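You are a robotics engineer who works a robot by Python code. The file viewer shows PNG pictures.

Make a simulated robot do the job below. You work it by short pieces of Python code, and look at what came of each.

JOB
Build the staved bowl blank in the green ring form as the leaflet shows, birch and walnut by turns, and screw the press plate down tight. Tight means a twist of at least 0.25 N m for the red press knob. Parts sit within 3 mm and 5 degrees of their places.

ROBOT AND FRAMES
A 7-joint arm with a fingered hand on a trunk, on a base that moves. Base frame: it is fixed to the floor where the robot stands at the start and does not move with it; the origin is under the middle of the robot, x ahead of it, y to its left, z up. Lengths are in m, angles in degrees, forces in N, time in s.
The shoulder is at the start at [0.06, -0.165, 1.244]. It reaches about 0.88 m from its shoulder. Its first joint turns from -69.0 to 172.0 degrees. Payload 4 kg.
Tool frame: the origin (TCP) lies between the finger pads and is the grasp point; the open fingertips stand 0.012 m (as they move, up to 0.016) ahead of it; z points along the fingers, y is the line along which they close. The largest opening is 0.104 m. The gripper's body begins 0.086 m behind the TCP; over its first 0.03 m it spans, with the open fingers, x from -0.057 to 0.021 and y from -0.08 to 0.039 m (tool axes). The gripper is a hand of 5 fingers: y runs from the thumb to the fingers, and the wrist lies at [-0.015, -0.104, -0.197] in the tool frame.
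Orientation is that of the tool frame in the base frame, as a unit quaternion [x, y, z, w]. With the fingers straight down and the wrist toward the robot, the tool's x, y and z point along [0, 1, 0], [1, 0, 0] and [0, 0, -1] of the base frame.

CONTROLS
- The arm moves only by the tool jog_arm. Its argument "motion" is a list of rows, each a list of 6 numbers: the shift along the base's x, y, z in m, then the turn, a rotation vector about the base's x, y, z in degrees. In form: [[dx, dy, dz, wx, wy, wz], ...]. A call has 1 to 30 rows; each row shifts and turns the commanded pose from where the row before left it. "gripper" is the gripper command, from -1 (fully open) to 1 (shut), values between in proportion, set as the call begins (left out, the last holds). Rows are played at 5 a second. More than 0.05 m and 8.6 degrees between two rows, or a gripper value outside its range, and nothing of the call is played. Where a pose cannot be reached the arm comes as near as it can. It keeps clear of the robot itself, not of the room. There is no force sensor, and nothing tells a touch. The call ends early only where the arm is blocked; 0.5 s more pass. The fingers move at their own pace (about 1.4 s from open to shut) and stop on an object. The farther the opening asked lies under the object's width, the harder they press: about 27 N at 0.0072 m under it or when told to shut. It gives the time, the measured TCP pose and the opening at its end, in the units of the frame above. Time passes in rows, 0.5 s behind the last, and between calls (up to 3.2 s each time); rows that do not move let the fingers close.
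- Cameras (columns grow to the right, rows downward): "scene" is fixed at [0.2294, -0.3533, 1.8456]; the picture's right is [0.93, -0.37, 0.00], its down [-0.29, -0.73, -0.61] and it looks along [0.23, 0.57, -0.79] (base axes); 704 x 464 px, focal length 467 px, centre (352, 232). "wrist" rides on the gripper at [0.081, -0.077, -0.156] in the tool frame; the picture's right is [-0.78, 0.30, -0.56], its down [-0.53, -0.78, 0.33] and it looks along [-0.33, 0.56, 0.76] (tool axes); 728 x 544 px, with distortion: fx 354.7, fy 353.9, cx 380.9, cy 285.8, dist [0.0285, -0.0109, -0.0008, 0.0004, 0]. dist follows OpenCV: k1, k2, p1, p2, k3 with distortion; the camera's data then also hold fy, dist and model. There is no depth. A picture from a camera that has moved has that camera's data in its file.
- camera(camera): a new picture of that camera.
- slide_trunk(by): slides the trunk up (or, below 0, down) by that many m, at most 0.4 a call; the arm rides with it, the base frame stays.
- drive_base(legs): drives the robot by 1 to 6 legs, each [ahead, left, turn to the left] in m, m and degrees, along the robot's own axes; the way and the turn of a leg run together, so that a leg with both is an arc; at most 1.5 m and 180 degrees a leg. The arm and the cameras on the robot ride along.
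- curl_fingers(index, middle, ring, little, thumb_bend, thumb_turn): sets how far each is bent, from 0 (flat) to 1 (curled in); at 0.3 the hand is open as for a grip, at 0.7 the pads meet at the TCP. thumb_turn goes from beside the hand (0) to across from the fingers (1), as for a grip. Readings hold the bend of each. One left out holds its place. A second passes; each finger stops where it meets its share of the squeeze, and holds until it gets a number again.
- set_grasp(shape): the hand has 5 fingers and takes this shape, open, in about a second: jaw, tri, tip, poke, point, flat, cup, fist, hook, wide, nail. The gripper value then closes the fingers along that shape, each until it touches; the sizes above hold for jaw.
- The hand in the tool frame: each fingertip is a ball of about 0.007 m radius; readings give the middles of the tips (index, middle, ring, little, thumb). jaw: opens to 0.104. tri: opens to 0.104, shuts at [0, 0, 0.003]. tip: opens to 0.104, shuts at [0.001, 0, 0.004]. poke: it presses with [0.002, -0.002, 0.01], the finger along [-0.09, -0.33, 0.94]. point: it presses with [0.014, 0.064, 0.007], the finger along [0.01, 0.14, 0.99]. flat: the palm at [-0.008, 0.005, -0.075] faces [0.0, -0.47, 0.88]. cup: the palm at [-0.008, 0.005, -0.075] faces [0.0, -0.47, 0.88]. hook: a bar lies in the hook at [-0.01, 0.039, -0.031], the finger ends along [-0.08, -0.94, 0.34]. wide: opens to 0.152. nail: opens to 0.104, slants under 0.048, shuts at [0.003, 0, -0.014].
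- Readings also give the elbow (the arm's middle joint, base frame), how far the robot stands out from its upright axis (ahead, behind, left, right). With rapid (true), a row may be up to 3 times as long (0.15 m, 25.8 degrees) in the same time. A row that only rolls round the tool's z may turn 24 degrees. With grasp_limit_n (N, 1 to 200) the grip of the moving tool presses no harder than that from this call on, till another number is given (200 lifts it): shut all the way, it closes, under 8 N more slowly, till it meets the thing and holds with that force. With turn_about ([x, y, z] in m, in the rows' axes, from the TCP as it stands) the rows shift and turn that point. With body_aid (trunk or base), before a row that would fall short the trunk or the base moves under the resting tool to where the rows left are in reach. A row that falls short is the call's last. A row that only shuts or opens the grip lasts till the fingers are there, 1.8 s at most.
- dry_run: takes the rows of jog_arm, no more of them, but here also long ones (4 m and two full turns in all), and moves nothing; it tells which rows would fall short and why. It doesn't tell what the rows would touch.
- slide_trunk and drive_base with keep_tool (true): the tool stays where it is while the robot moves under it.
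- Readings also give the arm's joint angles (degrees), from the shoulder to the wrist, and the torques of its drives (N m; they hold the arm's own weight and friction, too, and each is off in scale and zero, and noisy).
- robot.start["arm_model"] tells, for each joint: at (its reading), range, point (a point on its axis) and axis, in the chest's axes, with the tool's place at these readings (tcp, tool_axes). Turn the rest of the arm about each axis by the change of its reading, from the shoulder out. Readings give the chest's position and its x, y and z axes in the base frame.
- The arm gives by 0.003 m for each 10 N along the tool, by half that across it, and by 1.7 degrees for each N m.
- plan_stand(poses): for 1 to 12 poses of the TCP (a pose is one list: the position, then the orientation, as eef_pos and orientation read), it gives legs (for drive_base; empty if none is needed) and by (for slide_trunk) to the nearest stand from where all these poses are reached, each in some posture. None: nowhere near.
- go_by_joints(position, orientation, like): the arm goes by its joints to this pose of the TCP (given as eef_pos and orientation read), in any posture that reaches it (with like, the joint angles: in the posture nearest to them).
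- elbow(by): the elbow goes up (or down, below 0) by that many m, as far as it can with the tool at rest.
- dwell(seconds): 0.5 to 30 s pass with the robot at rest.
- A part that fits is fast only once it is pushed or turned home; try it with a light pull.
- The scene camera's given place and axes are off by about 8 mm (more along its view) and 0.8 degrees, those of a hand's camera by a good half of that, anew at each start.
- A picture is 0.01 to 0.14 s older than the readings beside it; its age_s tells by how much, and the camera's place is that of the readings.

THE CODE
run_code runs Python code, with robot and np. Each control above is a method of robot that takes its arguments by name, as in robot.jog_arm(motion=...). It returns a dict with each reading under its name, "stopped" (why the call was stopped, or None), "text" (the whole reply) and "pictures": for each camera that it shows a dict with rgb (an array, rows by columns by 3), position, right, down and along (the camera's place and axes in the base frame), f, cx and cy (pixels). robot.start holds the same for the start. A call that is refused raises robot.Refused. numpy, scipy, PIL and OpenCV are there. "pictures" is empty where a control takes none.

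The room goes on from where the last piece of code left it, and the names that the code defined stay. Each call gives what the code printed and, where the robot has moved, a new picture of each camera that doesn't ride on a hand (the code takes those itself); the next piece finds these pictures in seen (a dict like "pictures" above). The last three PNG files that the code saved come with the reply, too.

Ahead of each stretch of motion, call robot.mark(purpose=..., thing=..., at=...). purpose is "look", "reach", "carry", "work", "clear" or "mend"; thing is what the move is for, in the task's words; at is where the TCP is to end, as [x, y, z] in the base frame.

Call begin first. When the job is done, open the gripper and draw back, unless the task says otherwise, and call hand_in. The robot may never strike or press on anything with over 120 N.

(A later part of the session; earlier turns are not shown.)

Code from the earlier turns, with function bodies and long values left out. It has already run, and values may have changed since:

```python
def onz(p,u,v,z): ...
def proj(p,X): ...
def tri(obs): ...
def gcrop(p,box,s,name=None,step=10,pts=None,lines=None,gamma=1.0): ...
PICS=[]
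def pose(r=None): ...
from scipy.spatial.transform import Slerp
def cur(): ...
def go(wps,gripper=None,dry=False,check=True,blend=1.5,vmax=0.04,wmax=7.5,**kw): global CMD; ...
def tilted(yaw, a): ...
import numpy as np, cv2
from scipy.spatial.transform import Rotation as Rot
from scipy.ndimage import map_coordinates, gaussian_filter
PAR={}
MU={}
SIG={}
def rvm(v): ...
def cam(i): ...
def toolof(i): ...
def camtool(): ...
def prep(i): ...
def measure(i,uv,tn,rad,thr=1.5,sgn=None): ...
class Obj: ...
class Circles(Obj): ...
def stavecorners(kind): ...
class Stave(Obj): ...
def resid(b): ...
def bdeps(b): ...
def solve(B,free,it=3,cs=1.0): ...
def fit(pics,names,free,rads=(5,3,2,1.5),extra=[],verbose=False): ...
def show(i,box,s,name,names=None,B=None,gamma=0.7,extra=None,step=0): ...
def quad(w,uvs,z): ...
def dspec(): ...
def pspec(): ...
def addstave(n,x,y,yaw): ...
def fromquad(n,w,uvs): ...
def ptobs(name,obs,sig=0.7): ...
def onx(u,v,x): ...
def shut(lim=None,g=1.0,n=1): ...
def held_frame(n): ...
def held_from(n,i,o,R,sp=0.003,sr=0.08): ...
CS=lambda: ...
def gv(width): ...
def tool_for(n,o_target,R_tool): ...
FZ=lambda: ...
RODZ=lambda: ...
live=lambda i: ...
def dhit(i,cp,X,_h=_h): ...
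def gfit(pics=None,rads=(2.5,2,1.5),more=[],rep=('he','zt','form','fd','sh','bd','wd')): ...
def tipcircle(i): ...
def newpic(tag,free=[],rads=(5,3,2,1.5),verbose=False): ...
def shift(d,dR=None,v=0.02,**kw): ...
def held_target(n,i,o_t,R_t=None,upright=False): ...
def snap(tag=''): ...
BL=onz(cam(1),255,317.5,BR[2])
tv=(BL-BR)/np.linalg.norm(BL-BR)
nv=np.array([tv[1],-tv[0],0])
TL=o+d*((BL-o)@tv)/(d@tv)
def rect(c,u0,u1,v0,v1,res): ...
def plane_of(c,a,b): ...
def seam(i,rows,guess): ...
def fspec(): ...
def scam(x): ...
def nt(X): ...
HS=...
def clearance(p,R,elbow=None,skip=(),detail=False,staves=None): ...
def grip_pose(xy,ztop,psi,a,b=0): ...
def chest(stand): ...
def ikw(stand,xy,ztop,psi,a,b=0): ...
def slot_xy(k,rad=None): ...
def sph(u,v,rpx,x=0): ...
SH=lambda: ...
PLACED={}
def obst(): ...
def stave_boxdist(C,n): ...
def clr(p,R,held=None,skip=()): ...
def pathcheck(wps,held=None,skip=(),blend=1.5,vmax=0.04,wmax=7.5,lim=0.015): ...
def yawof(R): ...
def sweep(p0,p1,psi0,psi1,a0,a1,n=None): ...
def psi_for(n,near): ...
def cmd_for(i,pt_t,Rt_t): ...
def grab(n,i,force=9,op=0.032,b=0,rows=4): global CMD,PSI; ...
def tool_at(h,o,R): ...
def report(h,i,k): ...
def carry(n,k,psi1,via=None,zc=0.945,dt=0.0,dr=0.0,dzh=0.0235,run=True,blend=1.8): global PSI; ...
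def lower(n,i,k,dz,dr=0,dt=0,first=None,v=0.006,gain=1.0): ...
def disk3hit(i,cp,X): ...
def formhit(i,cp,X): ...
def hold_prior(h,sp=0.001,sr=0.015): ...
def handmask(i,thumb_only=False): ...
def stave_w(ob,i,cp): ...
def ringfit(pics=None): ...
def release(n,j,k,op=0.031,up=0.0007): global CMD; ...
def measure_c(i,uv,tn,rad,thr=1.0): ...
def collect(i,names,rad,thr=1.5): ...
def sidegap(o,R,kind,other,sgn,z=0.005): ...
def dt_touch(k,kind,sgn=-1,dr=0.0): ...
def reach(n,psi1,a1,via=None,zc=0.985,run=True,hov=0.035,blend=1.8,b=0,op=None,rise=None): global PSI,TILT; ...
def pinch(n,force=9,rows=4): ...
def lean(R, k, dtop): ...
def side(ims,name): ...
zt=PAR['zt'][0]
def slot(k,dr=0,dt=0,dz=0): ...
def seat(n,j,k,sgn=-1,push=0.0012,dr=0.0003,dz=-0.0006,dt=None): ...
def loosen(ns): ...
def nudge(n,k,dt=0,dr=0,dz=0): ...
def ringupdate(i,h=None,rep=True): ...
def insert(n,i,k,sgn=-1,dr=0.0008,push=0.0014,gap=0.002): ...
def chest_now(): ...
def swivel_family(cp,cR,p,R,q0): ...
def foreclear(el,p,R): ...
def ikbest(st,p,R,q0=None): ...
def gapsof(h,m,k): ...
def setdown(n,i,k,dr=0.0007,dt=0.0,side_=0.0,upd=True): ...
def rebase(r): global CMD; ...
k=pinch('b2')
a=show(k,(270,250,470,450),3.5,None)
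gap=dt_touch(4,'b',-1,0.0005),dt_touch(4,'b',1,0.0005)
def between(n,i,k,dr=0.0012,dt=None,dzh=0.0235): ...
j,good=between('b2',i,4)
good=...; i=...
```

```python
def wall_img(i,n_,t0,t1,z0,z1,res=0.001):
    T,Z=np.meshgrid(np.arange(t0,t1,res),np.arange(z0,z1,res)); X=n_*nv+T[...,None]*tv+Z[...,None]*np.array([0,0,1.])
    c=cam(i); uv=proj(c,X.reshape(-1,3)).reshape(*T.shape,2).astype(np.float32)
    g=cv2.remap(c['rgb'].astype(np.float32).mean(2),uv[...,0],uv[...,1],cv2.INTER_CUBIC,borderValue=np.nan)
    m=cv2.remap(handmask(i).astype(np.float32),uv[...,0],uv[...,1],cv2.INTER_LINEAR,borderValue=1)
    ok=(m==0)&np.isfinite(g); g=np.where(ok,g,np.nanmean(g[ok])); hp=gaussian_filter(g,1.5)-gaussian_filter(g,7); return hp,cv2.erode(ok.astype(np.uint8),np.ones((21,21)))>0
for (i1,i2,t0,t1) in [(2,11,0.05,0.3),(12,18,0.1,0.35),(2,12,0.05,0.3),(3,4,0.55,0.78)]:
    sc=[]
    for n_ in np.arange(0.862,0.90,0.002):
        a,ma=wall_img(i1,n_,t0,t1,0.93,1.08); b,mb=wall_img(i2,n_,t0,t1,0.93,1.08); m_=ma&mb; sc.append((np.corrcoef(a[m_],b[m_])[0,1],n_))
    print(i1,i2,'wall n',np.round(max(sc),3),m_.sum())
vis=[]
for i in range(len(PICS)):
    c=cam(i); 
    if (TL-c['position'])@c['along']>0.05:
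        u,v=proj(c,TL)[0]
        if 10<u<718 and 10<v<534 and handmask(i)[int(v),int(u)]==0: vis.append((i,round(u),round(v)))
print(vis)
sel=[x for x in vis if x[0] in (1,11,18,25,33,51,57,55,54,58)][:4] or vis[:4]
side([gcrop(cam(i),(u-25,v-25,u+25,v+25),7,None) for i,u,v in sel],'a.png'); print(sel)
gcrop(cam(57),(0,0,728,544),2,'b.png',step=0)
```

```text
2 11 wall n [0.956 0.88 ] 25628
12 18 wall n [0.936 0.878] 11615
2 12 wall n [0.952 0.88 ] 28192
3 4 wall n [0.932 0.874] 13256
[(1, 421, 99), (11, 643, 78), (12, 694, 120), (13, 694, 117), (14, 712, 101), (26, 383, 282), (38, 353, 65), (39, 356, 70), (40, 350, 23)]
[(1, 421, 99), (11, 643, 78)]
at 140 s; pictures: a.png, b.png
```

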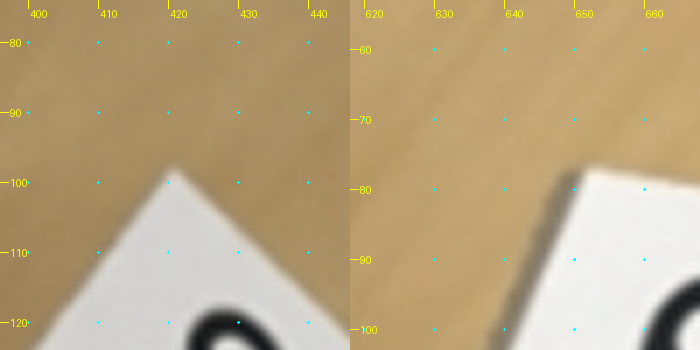

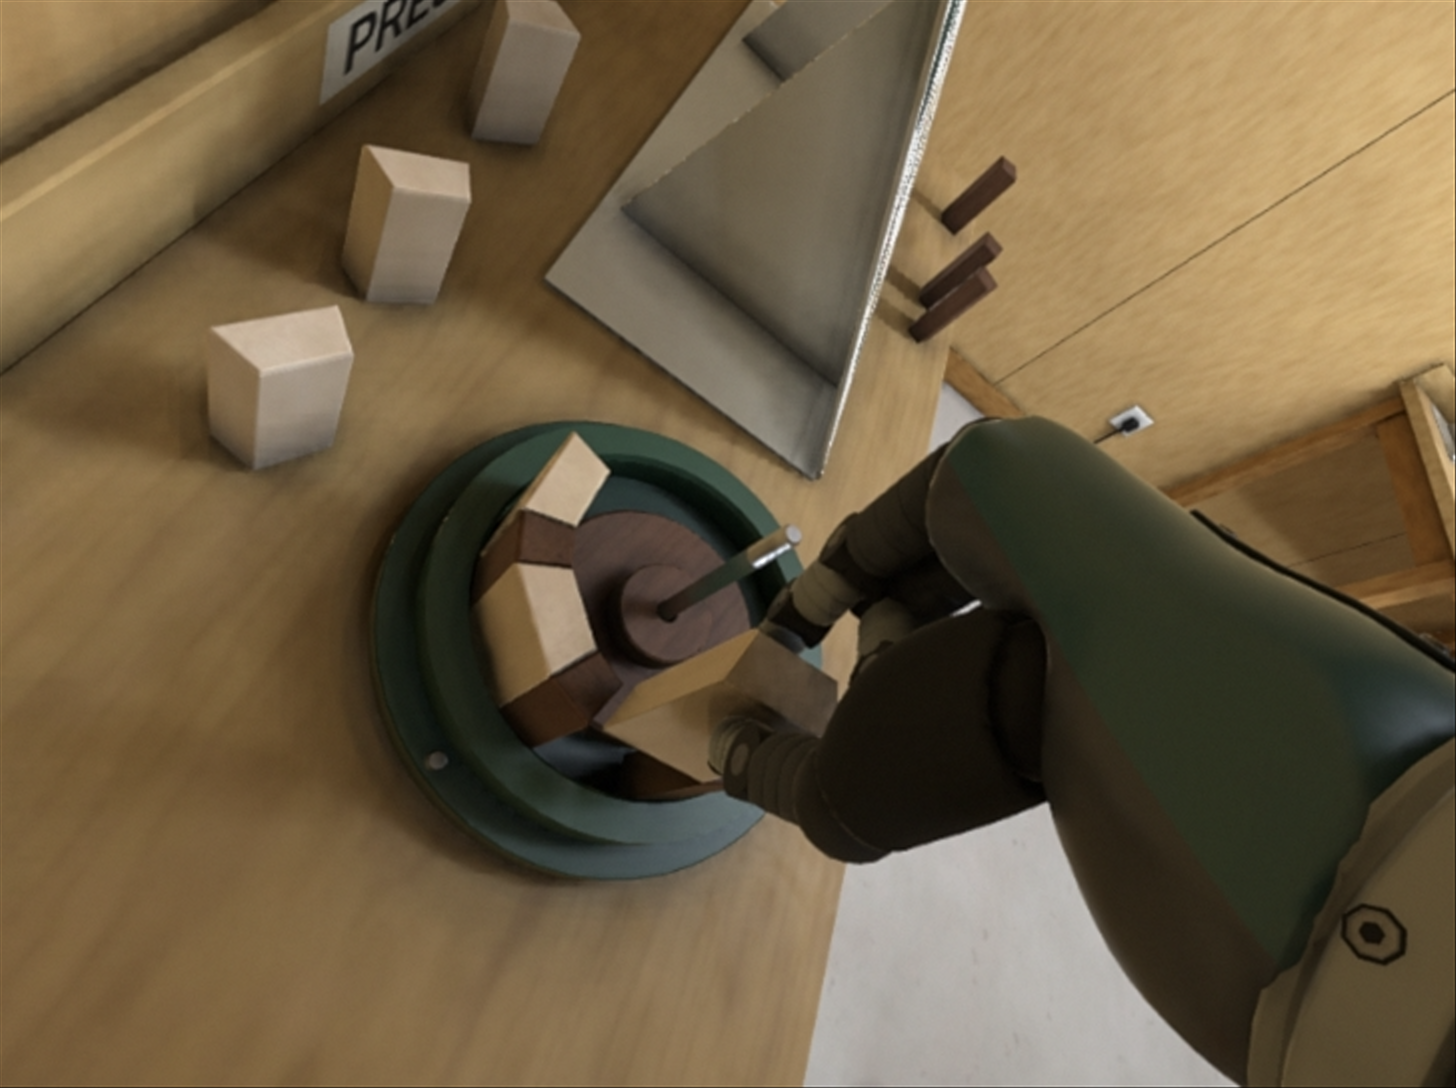

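```python
X,e=tri([(cam(1),421,97.8),(cam(11),651.5,77)]); print(X,e,nt(X))
gq=onz(cam(57),311,104,zt+0.002); print('gusset foot',nt(gq))
TL=X; up=TL-BL; up-=tv*(up@tv); LH=np.linalg.norm(up); up/=LH; TG=nt(gq)[0]; print(LH,up@nv)
def wall_n(t): return 0.880-0.008*np.clip(t-0.15,0,1)/0.6
def clearance(p,R,elbow=None,skip=(),detail=False,staves=None):
    C=HS[:,:3]@R.T+p; r=HS[:,3].copy(); N=nt(C); out={}
    out['wall']=(wall_n(N[:,1])-N[:,0]-r).min()
    out['rail']=(np.hypot(np.maximum(wall_n(N[:,1])-0.023-N[:,0],0),np.maximum(C[:,2]-0.903,0))-r).min()
    u=np.clip((C-BL)@(-tv),0,0.421); v=np.clip((C-BL)@up,0,LH); out['leaf']=(np.linalg.norm(C-(BL-u[:,None]*tv+v[:,None]*up),axis=1)-r).min()-0.003
    ng=TG[0]+(nt(TL)[0,0]-TG[0])*np.clip((C[:,2]-zt)/0.26,0,1); behind=(N[:,0]>0.556+(C[:,2]-zt)*0.6)
    out['brace']=np.where(behind,np.hypot(np.maximum(N[:,0]-ng,0),N[:,1]-TG[1])-r,1).min()
    out['rod']=(np.hypot(np.linalg.norm(C[:,:2]-PAR['form'],axis=1),np.maximum(C[:,2]-RODZ(),0))-r-0.004).min()
    out['stave']=1
    return out if detail else min(out.values())
y8=psi_for('b8',-25); cp,cR=chest_now()
for dpsi,a,b in [(0,-24,0),(-4,-24,-4),(-6,-24,-6),(-4,-27,-4),(-7,-22,-8),(0,-27,-5)]:
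    p,R=grip_pose(PAR['b8'][:2],zt+SH(),y8+dpsi,a,b); fam=swivel_family(cp,cR,p,R,np.array([85,50,-100,70,-125,60,-110.]))
    print(dpsi,a,b,{k:round(v*1e3) for k,v in clr(p,R,skip=['b8']).items() if v<0.05},[(round(el[2],2),round(foreclear(el,p,R)*1e3)) for q,el in fam[::3]],fam[-1][0].round() if fam else '')
```

```text
[0.67959298 0.19543165 1.10578176] [0.00015791373530400324, 0.00015791373530410933] [[0.70694031 0.01659969]]
gusset foot [[ 0.73707295 -0.06649701]]
0.30194768162349833 0.4971212856936317
0 -24 0 {'wall': 12, 'rail': 9, 'leaf': 23} [(np.float64(1.13), 15), (np.float64(1.15), 14), (np.float64(1.18), 14), (np.float64(1.2), 14), (np.float64(1.21), 15)] [  88.   46. -143.   32.  -88.   38. -142.]
-4 -24 -4 {'wall': 15, 'rail': 11, 'leaf': 28, 'b7': 50} [(np.float64(1.12), 21), (np.float64(1.15), 20), (np.float64(1.18), 19), (np.float64(1.2), 20), (np.float64(1.22), 21)] [  89.   47. -143.   37.  -99.   39. -130.]
-6 -24 -6 {'wall': 16, 'rail': 12, 'leaf': 31, 'b7': 48} [(np.float64(1.13), 25), (np.float64(1.16), 23), (np.float64(1.18), 23), (np.float64(1.21), 24), (np.float64(1.23), 25)] [  89.   47. -143.   39. -103.   39. -124.]
-4 -27 -4 {'wall': 12, 'rail': 11, 'leaf': 38, 'b7': 49} [(np.float64(1.13), 30), (np.float64(1.16), 29), (np.float64(1.18), 29), (np.float64(1.21), 30), (np.float64(1.22), 31)] [  88.   45. -143.   35. -100.   40. -130.]
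-7 -22 -8 {'wall': 20, 'rail': 14, 'leaf': 27, 'b7': 46} [(np.float64(1.13), 21), (np.float64(1.16), 20), (np.float64(1.19), 20), (np.float64(1.21), 20), (np.float64(1.23), 21)] [  91.   49. -143.   42. -108.   38. -118.]
0 -27 -5 {'wall': 15, 'rail': 10, 'leaf': 29, 'b7': 47} [(np.float64(1.12), 24), (np.float64(1.15), 22), (np.float64(1.18), 22), (np.float64(1.2), 22), (np.float64(1.23), 23)] [  90.   48. -143.   41. -106.   37. -128.]
at 140 s; pictures: none, as the robot has not moved
```

```python
g8,R8=grip_pose(PAR['b8'][:2],zt+SH(),y8-4,-25,-6)
p,R=cur(); hov=g8+[0,0,0.035]; stop=hov+0.07*tv-0.01*nv+[0,0,0.008]
Rm=Slerp([0,1],Rot.from_matrix([R,R8]))
wps=[(p+[0,0,0.025],R,0.02),(np.r_[p[:2],0.995],R,0.035),(np.r_[(0.70*nv+0.23*tv)[:2],0.995],Rm(0.5).as_matrix()),(np.r_[(0.785*nv+0.11*tv)[:2],0.965],R8,0.03),(stop,R8,0.02)]
ok,c=pathcheck(wps+[(hov,R8),(g8,R8)],skip=['b8'],blend=1.8,lim=0.03)
if ok:
    robot.mark(purpose='reach',thing='birch stave behind the leaflet',at=g8.tolist())
    r=go(wps,check=False,blend=1.8); el=np.array(r['elbow']); print(el,'forearm now',foreclear(el,*pose()),'at grip',foreclear(el-0.04*tv,g8,R8),r['trunk travel left (down, up)'])
    i,sd,B=newpic('near b8',[]); MU['b8']=PAR['b8'].copy(); sd,B=fit([i],['b8'],['b8'],verbose=True); print((PAR['b8']-MU['b8'])*[1e3,1e3,57.3])
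    show(i,(0,0,728,544),1.9,'a.png',names=['b8','b7','b6']); gcrop(seen['scene'],(330,100,520,260),6,'b.png',step=0)
```

```text
path 21 rows; reach True  {'wall': (np.float64(15.8), 20), 'rail': (np.float64(11.8), 20), 'leaf': (np.float64(27.3), 19), 'rod': (np.float64(12.2), 0), 'b7': (np.float64(25.3), 16), 'pb3': (np.float64(22.9), 1), 'pw3': (np.float64(15.3), 1), 'pw5': (np.float64(12.4), 0), 'pb2': (np.float64(4.8), 0)}
rows 18 at [0.7745 0.2203 0.9424] err mm [ 2.4  1.2 -1. ] deg [ 0.13 -0.25 -0.08] w 0.0312 q [94.8, 58.4, -123.0, 66.6, -130.4, 60.1, -115.3]
[0.4088 0.2648 1.2513] forearm now 0.07943976050209739 at grip 0.015309169207486577 [-0.741, 0.169]
pic 61 near b8 [0.7745 0.2203 0.9424]
61 b8 62 / 66 med 0.16 | 
[0.00678483 0.21855925 0.42121999]
at 144 s; pictures: scene, a.png, b.png
```

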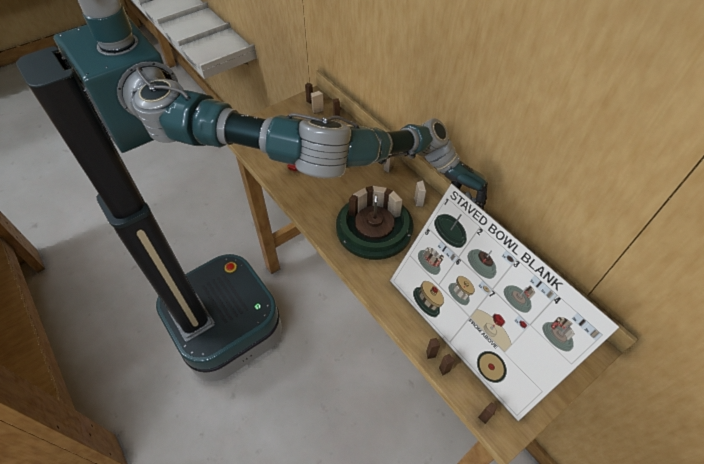

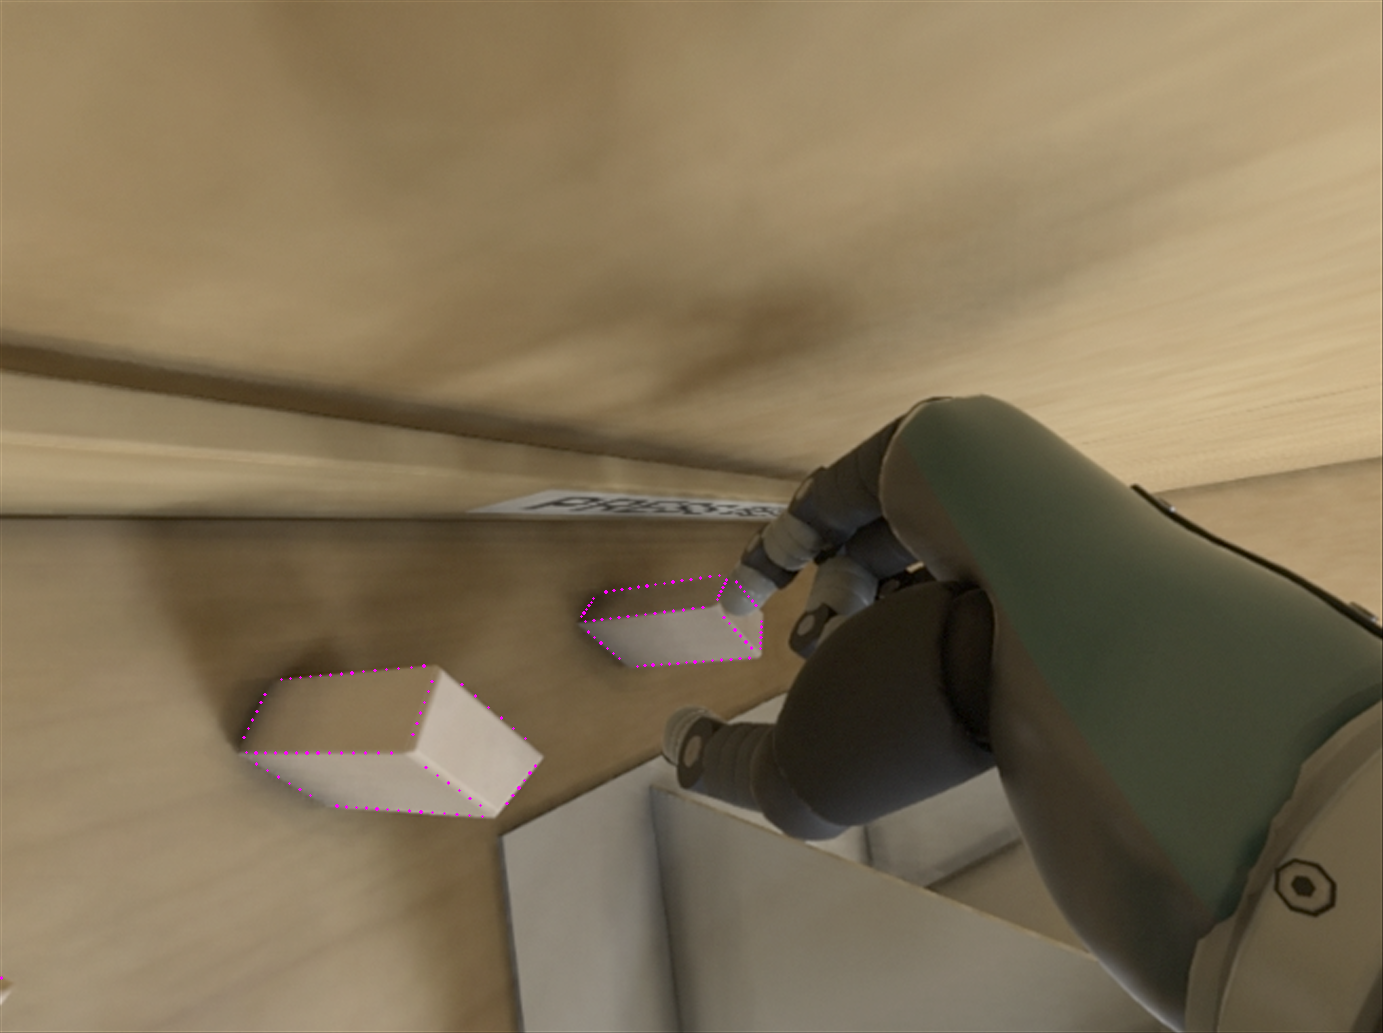

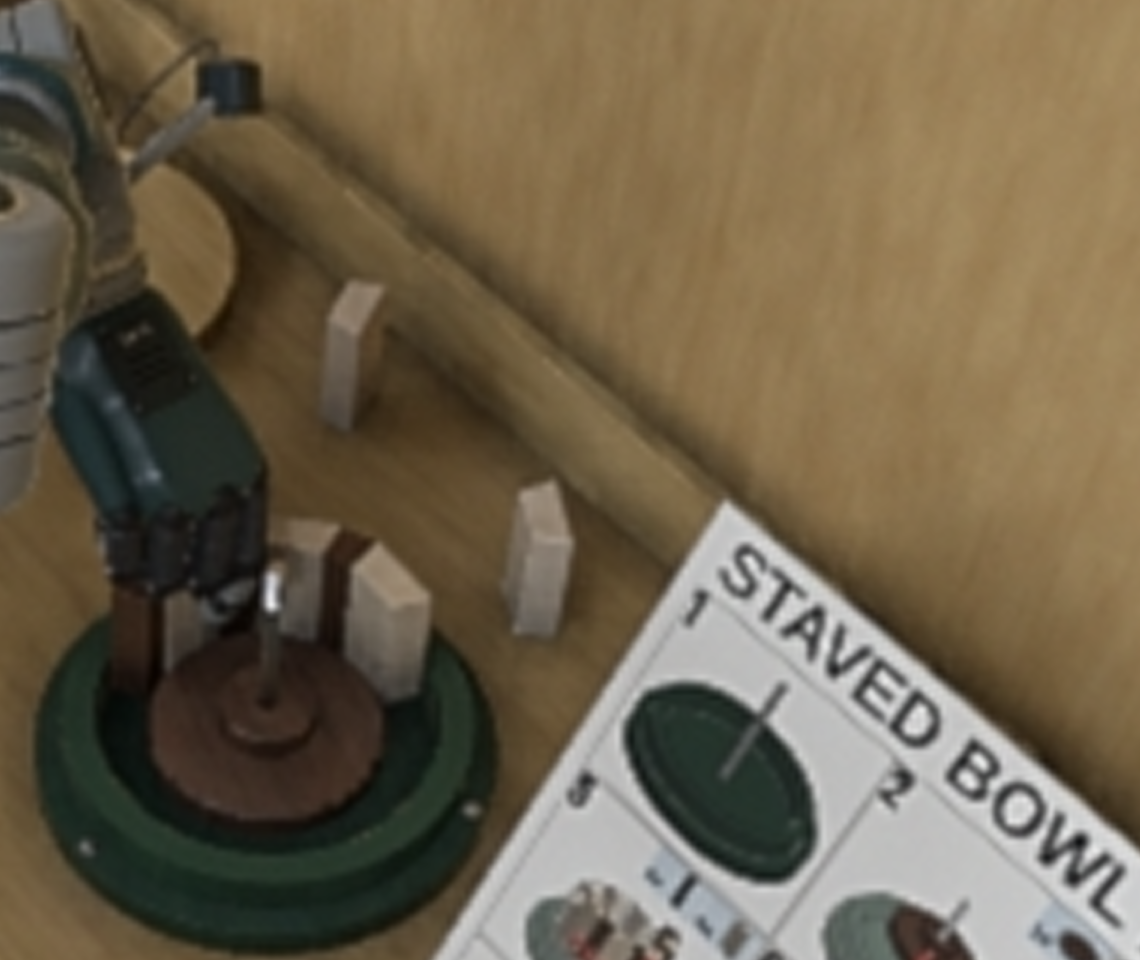

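```python
g8,R8=grip_pose(PAR['b8'][:2],zt+SH(),psi_for('b8',-25)-4,-25,-6)
p,R=cmd_for(61,g8,R8)
wps=[(p+[0,0,0.032]+0.01*tv,R,0.018),(p+[0,0,0.022],R,0.01),(p,R,0.008)]
ok,c=pathcheck(wps,skip=['b8'],blend=1.2)
r=go(wps,check=False,blend=1.2); print(r['elbow'],r['joint torques'],foreclear(np.array(r['elbow']),*pose()))
j,sd,B=newpic('at b8',[]); pt,Rt=toolof(j); err=Rt.T@(g8-pt); print('grip error mm',(err*1e3).round(1))
if np.abs(err).max()<0.003:
    k=pinch('b8'); show(k,(200,200,500,480),4,'a.png')
gcrop(robot.camera(camera='scene')['pictures']['scene'],(350,100,540,260),6,'b.png',step=0)
```

```text
path 9 rows; reach True  {'rail': (np.float64(13.1), 8)}
rows 9 at [0.8002 0.1537 0.9023] err mm [1.7 0.1 0.7] deg [ 0.2  -0.07 -0.05] w 0.0312 q [84.2, 52.9, -120.9, 43.6, -122.2, 45.7, -126.1]
[0.4238, 0.2864, 1.2143] [17.05, 0.57, 4.1, -2.91, -0.77, 0.2, 0.0] 0.02122026970009638
pic 62 at b8 [0.8002 0.1537 0.9023]
grip error mm [ 0.6 -0.1  1.6]
t 148.8 w 0.0138 tips [0.0014, 0.0119, 0.0037] [0.0002, -0.0164, 0.0027] bend [0.66, 0.98, 1.0, 1.0, 0.63, 1.0]
pic 63 pinch b8 [0.7999 0.1536 0.902 ]
63 hb8 58 / 62 med 0.20 | 
moved mm [ 0.26  0.51 -0.19] deg [ 1.31 -1.1   0.51]
at 149 s; pictures: scene, a.png, b.png
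```

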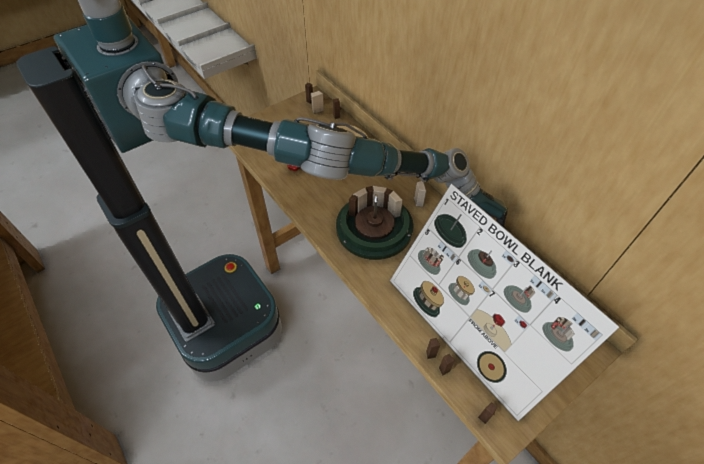

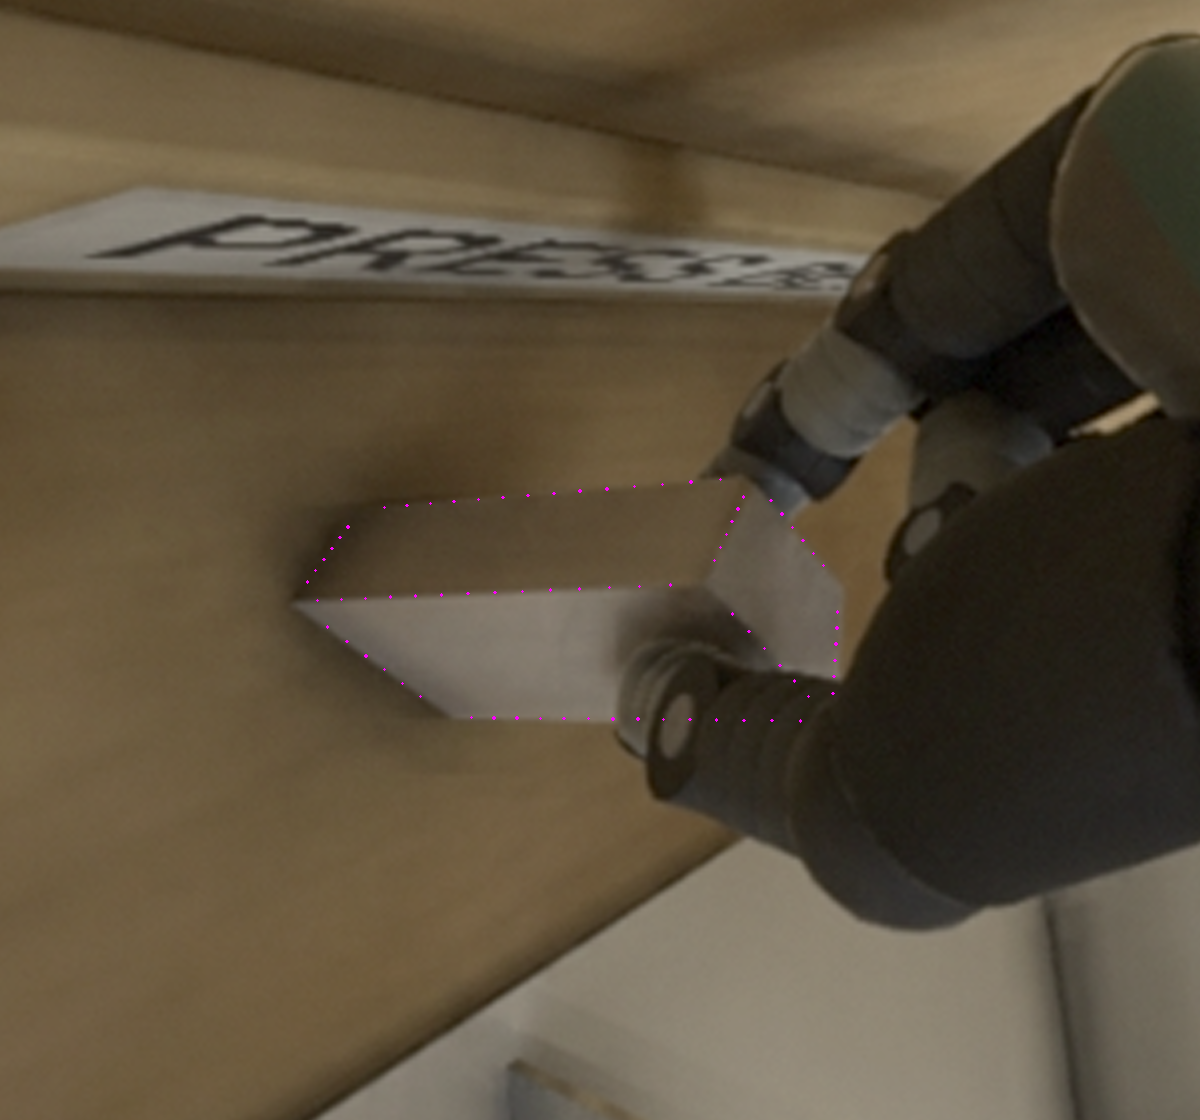

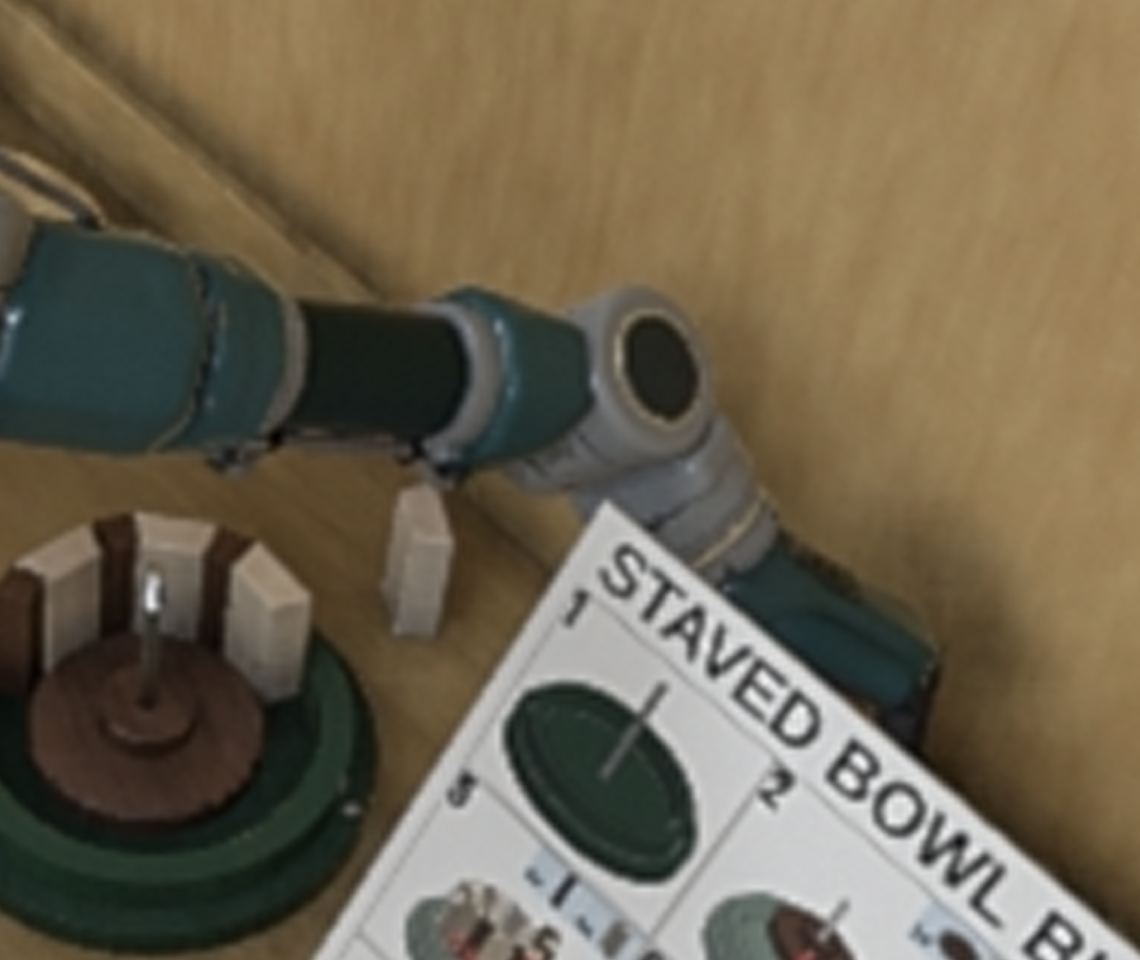

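```python
def carry2(n,k,mids,dt=0.0,dr=0.0,dzh=0.0235,zc=0.945,blend=1.8,first=None):
    """mids: list of (n,t,share of the turn)"""
    h='h'+n; p,R=cur(); ph,Rh=tool_at(h,*slot(k,dr,dt,dzh)); lift=zc+(ph[2]-FZ()-dzh); S=Slerp([0,1],Rot.from_matrix([R,Rh]))
    wps=[(p+[0,0,0.015],R,0.015)]+(first or [(np.r_[p[:2],lift],R,0.035)])
    wps+=[(np.r_[(a*nv+b*tv)[:2],lift],S(s).as_matrix()) for a,b,s in mids]+[(np.r_[ph[:2],lift],Rh),(ph+[0,0,0.015],Rh,0.028),(ph,Rh,0.012)]
    ok,c=pathcheck(wps,held=h,blend=blend,lim=0.02)
    if not ok or c<0.0015: return None
    robot.mark(purpose='carry',thing=('birch' if n[0]=='b' else 'walnut')+' stave',at=tool_at(h,*slot(k))[0].tolist())
    r=go(wps,check=False,blend=blend)
    i,sd,B=newpic('over slot %d'%k,[h],verbose=True); report(h,i,k); print('in hand change',((PAR[h]-MU[h])*1e3).round(1)); return i
p,R=cur()
i=carry2('b8',6,[(0.79,0.10,0),(0.70,0.245,0.5)],dt=0.004,dr=0.0005,first=[(p+[0,0,0.095]+0.03*tv-0.003*nv,R,0.03)])
if i is not None: show(i,(160,180,500,480),3.6,'a.png')
```

```text
path 19 rows; reach True  {'wall': (np.float64(16.6), 0), 'rail': (np.float64(13.8), 0), 'pw5': (np.float64(19.4), 18), 'h-pb4': (np.float64(16.8), 10), 'h-pw4': (np.float64(16.6), 11), 'h-pb3': (np.float64(16.7), 11), 'h-pw3': (np.float64(16.7), 12), 'h-pw5': (np.float64(0.9), 15), 'h-pb2': (np.float64(10.5), 15), 'h-ring': (np.float64(5.3), 18)}
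at 149 s; pictures: scene
```

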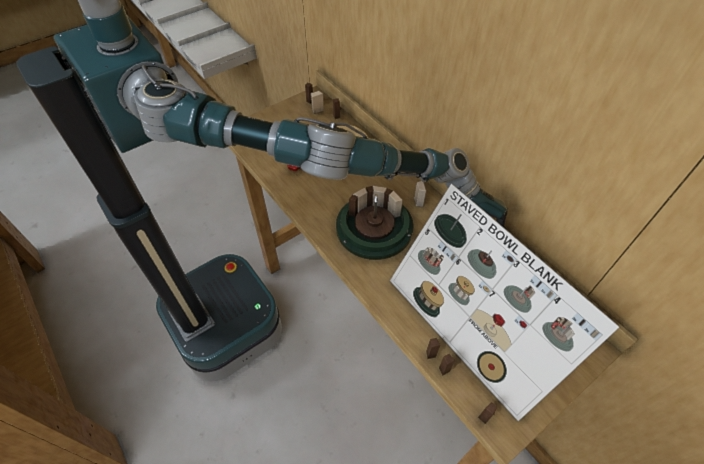

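```python
def carry2(n,k,mids,dt=0.0,dr=0.0,dzh=0.0235,zc=0.952,blend=1.8,first=None,wide=0.008):
    h='h'+n; p,R=cur(); ph,Rh=tool_at(h,*slot(k,dr,dt,dzh)); lift=zc+(ph[2]-FZ()-dzh); S=Slerp([0,1],Rot.from_matrix([R,Rh])); tg=slot(k)[1][:,1]
    wps=[(p+[0,0,0.015],R,0.015)]+(first or [(np.r_[p[:2],lift],R,0.035)])
    wps+=[(np.r_[(a*nv+b*tv)[:2],lift],S(s).as_matrix() if np.isscalar(s) else s) for a,b,s in mids]+[(np.r_[ph[:2],lift]+wide*tg,Rh),(ph+[0,0,0.015]+0.3*wide*tg,Rh,0.025),(ph,Rh,0.012)]
    ok,c=pathcheck(wps,held=h,blend=blend,lim=0.012)
    if not ok or c<0.0015: return None
    robot.mark(purpose='carry',thing=('birch' if n[0]=='b' else 'walnut')+' stave',at=tool_at(h,*slot(k))[0].tolist())
    r=go(wps,check=False,blend=blend)
    i,sd,B=newpic('over slot %d'%k,[h],verbose=False); report(h,i,k); print('in hand change',((PAR[h]-MU[h])*1e3).round(1)); return i
i=carry2('b8',6,[(0.79,0.10,0),(0.70,0.245,0.5)],dt=0.004,dr=0.0005,first=[(p+[0,0,0.10]+0.03*tv-0.003*nv,R,0.03)])
if i is not None: show(i,(160,180,500,480),3.6,'a.png')
```

```text
path 20 rows; reach True  {'h-pw5': (np.float64(3.1), 19), 'h-ring': (np.float64(5.3), 19)}
rows 20 at [0.5104 0.3583 0.9431] err mm [ 0.2 -0.2 -1.4] deg [ 0.12 -0.05  0.03] w 0.0138 q [100.0, 71.5, -129.5, 129.8, -142.3, 101.0, -79.5]
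pic 64 over slot 6 [0.5104 0.3583 0.9431]
hb8 slot 6: foot rad -1.01 tan 5.24 z 23.18 | top rad -0.84 tan 5.59 | yaw 2.98
in hand change [ 0.3  0.2 -0.1  6.2  3.6 15.7]
at 154 s; pictures: scene, a.png
```

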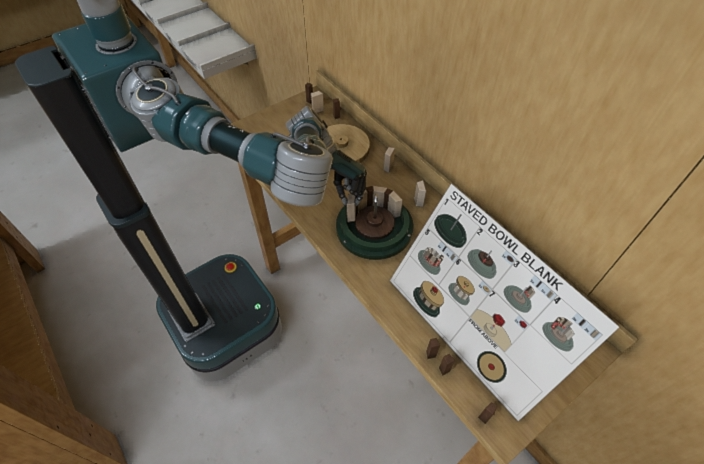

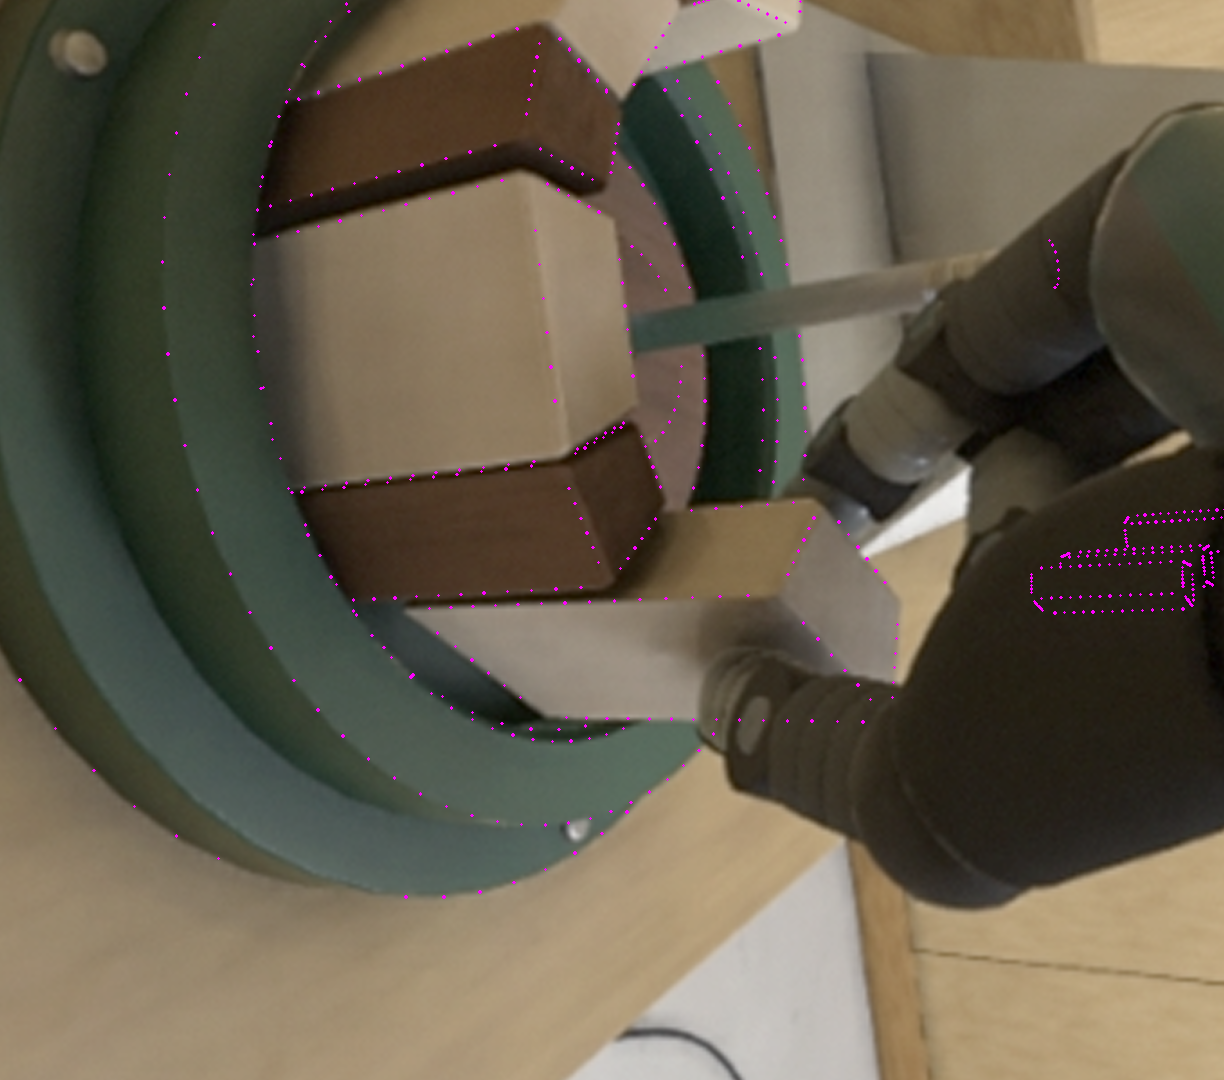

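```python
def hold_prior(h,sp=0.0006,sr=0.009):
    MU[h]=PAR[h].copy(); SIG[h][:]=[sp,sp,0.0002,sr,sr,sr]
def place(n,i,k,dr=0.0008,dt0=0.0,sgn=-1):
    h='h'+n; ringupdate(i,h); report(h,i,k); hold_prior(h)
    dt=dt0
    if (k+sgn)%16 in PLACED:
        t=dt_touch(k,n[0],sgn,dr); dt=max(dt0,t-0.0002) if sgn<0 else min(dt0,t+0.0002); print('touch at %.1f aim %.1f'%(t*1e3,dt*1e3))
    m,good=setdown(n,i,k,dr=dr,dt=dt,side_=-sgn*0.0018,upd=False)
    if good: i=release(n,m,k,up=0.0004); ringupdate(i)
    else: print('NOT RELEASED')
    return m,good
m,good=place('b8',i,6)
show(len(PICS)-1,(160,150,500,450),3.6,'a.png',names=[])
```

```text
ring (rad,tan,yaw): 0:(1.4,-2.8,0.4) 1:(1.2,-3.9,1.9) 2:(1.2,-3.5,0.8) 3:(0.7,-4.1,1.4) 4:(0.0,0.2,-1.4) 5:(1.7,0.2,-2.6) disk [-0.9 -0.5]
hb8 slot 6: foot rad -1.04 tan 4.99 z 23.36 | top rad -0.95 tan 5.36 | yaw 2.90
touch at -0.3 aim 0.0
rows 9 at [0.5115 0.3639 0.9198] err mm [ 0.1  0.  -0.9] deg [-0.12  0.17  0.13] w 0.0138 q [95.8, 67.2, -129.1, 126.1, -140.5, 100.8, -74.2]
pic 65 down 6 [0.5115 0.3639 0.9198]
hb8 slot 6: foot rad 1.06 tan 0.11 z -0.42 | top rad 1.14 tan -0.13 | yaw -0.52
pw5 slot 5: foot rad 1.88 tan -0.63 z -0.03 | top rad 1.89 tan -0.69 | yaw -3.39
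in hand change [ 0.1  0.4 -0.   0.3 -1.4  9.3] dtq 0.8 gaps {-1: [np.float64(1.3), np.float64(1.2)]}
pic 66 let go 6 [0.5135 0.3634 0.9201]
pw5 slot 5: foot rad 1.93 tan -0.65 z 0.04 | top rad 1.88 tan -0.72 | yaw -3.43
pb8 slot 6: foot rad 0.89 tan -0.15 z -0.09 | top rad 0.99 tan 0.03 | yaw -0.93
w 0.0298
ring (rad,tan,yaw): 0:(1.4,-3.0,0.6) 1:(1.6,-3.9,1.6) 2:(1.0,-4.0,1.2) 3:(0.3,-4.6,2.5) 4:(0.3,-0.8,-0.2) 5:(1.9,-0.8,-2.8) 6:(0.8,-0.3,-0.6) disk [-0.9 -0.8]
at 158 s; pictures: scene, a.png
```

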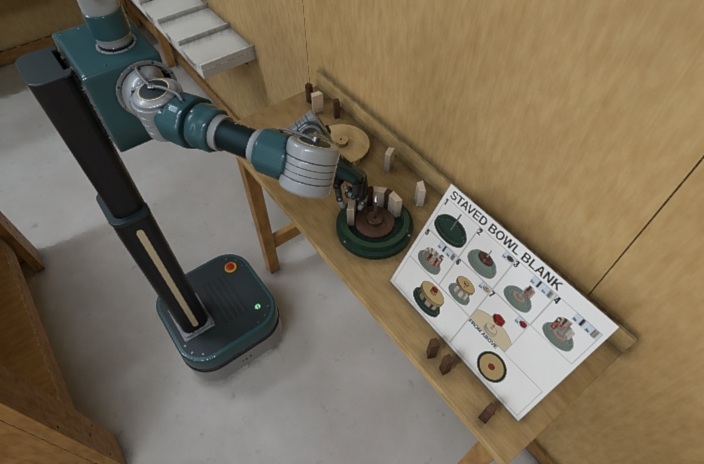

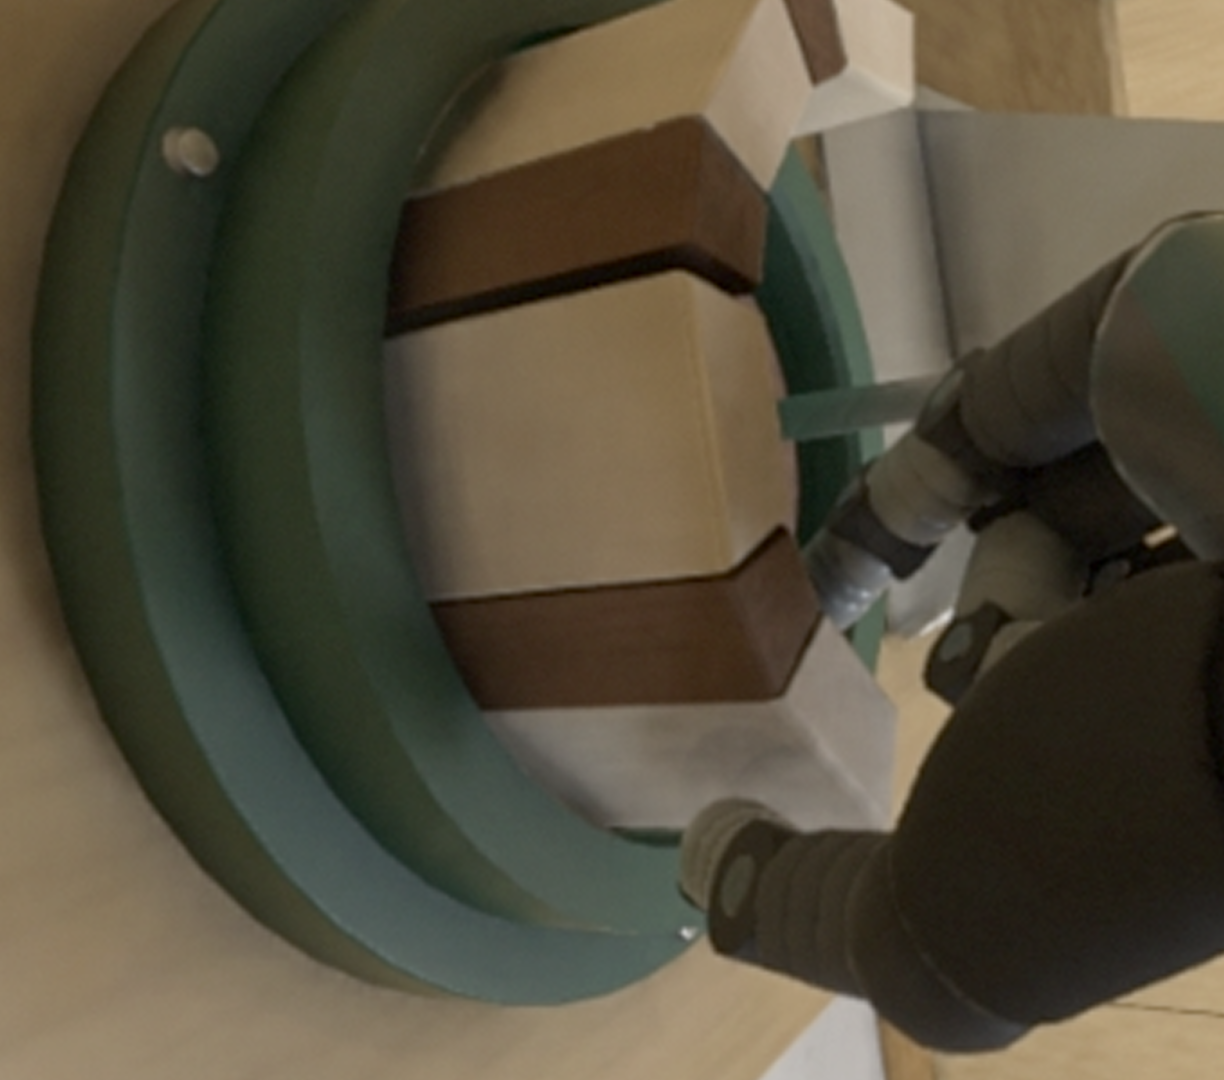

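```python
PSI=-34;TILT=-25
i=reach('w2',-5,3,via=[(0.58,0.55)])
if i is not None:
    j=grab('w2',i,op=0.030); a=show(j,(230,200,480,450),3,None); k=pinch('w2')
    side([a,show(k,(230,200,480,450),3,None)],'a.png')
```

```text
path 18 rows; reach True  {'wall': (np.float64(14.5), 15), 'rail': (np.float64(3.3), 17), 'pw5': (np.float64(8.3), 0), 'pb2': (np.float64(13.8), 0), 'pb8': (np.float64(5.9), 1)}
rows 17 at [0.6339 0.7969 0.9348] err mm [ 0.9  0.2 -0.6] deg [-0.15  0.23 -0.19] w 0.0298 q [89.0, 18.7, -108.4, 90.5, -130.0, 74.5, -74.6]
pic 67 hover w2 [0.6339 0.7969 0.9348]
67 w2 66 / 70 med 0.24 | 
w2 moved [0.1 0.5 1.2]
rows 5 at [0.6337 0.7976 0.9008] err mm [ 1.6 -0.1 -0.5] deg [ 0.18  0.   -0.27] w 0.0298 q [85.7, 18.0, -110.3, 88.8, -133.9, 71.5, -73.0]
pic 68 at w2 [0.6337 0.7976 0.9008]
grip error mm (tool) [ 0.1 -0.2 -0.3] [-0.0004, 0.0216, 0.0039] [-0.0001, -0.0237, 0.0034]
t 164.8 w 0.0161 tips [0.0005, 0.0119, 0.0038] [-0.0004, -0.0163, 0.0031] bend [0.66, 0.98, 1.0, 1.0, 0.62, 1.0]
pic 69 pinch w2 [0.6336 0.7977 0.9012]
69 hw2 57 / 60 med 0.14 | 
moved mm [-0.6   0.52 -0.01] deg [ 0.41 -1.18  2.16]
at 165 s; pictures: scene, a.png
```

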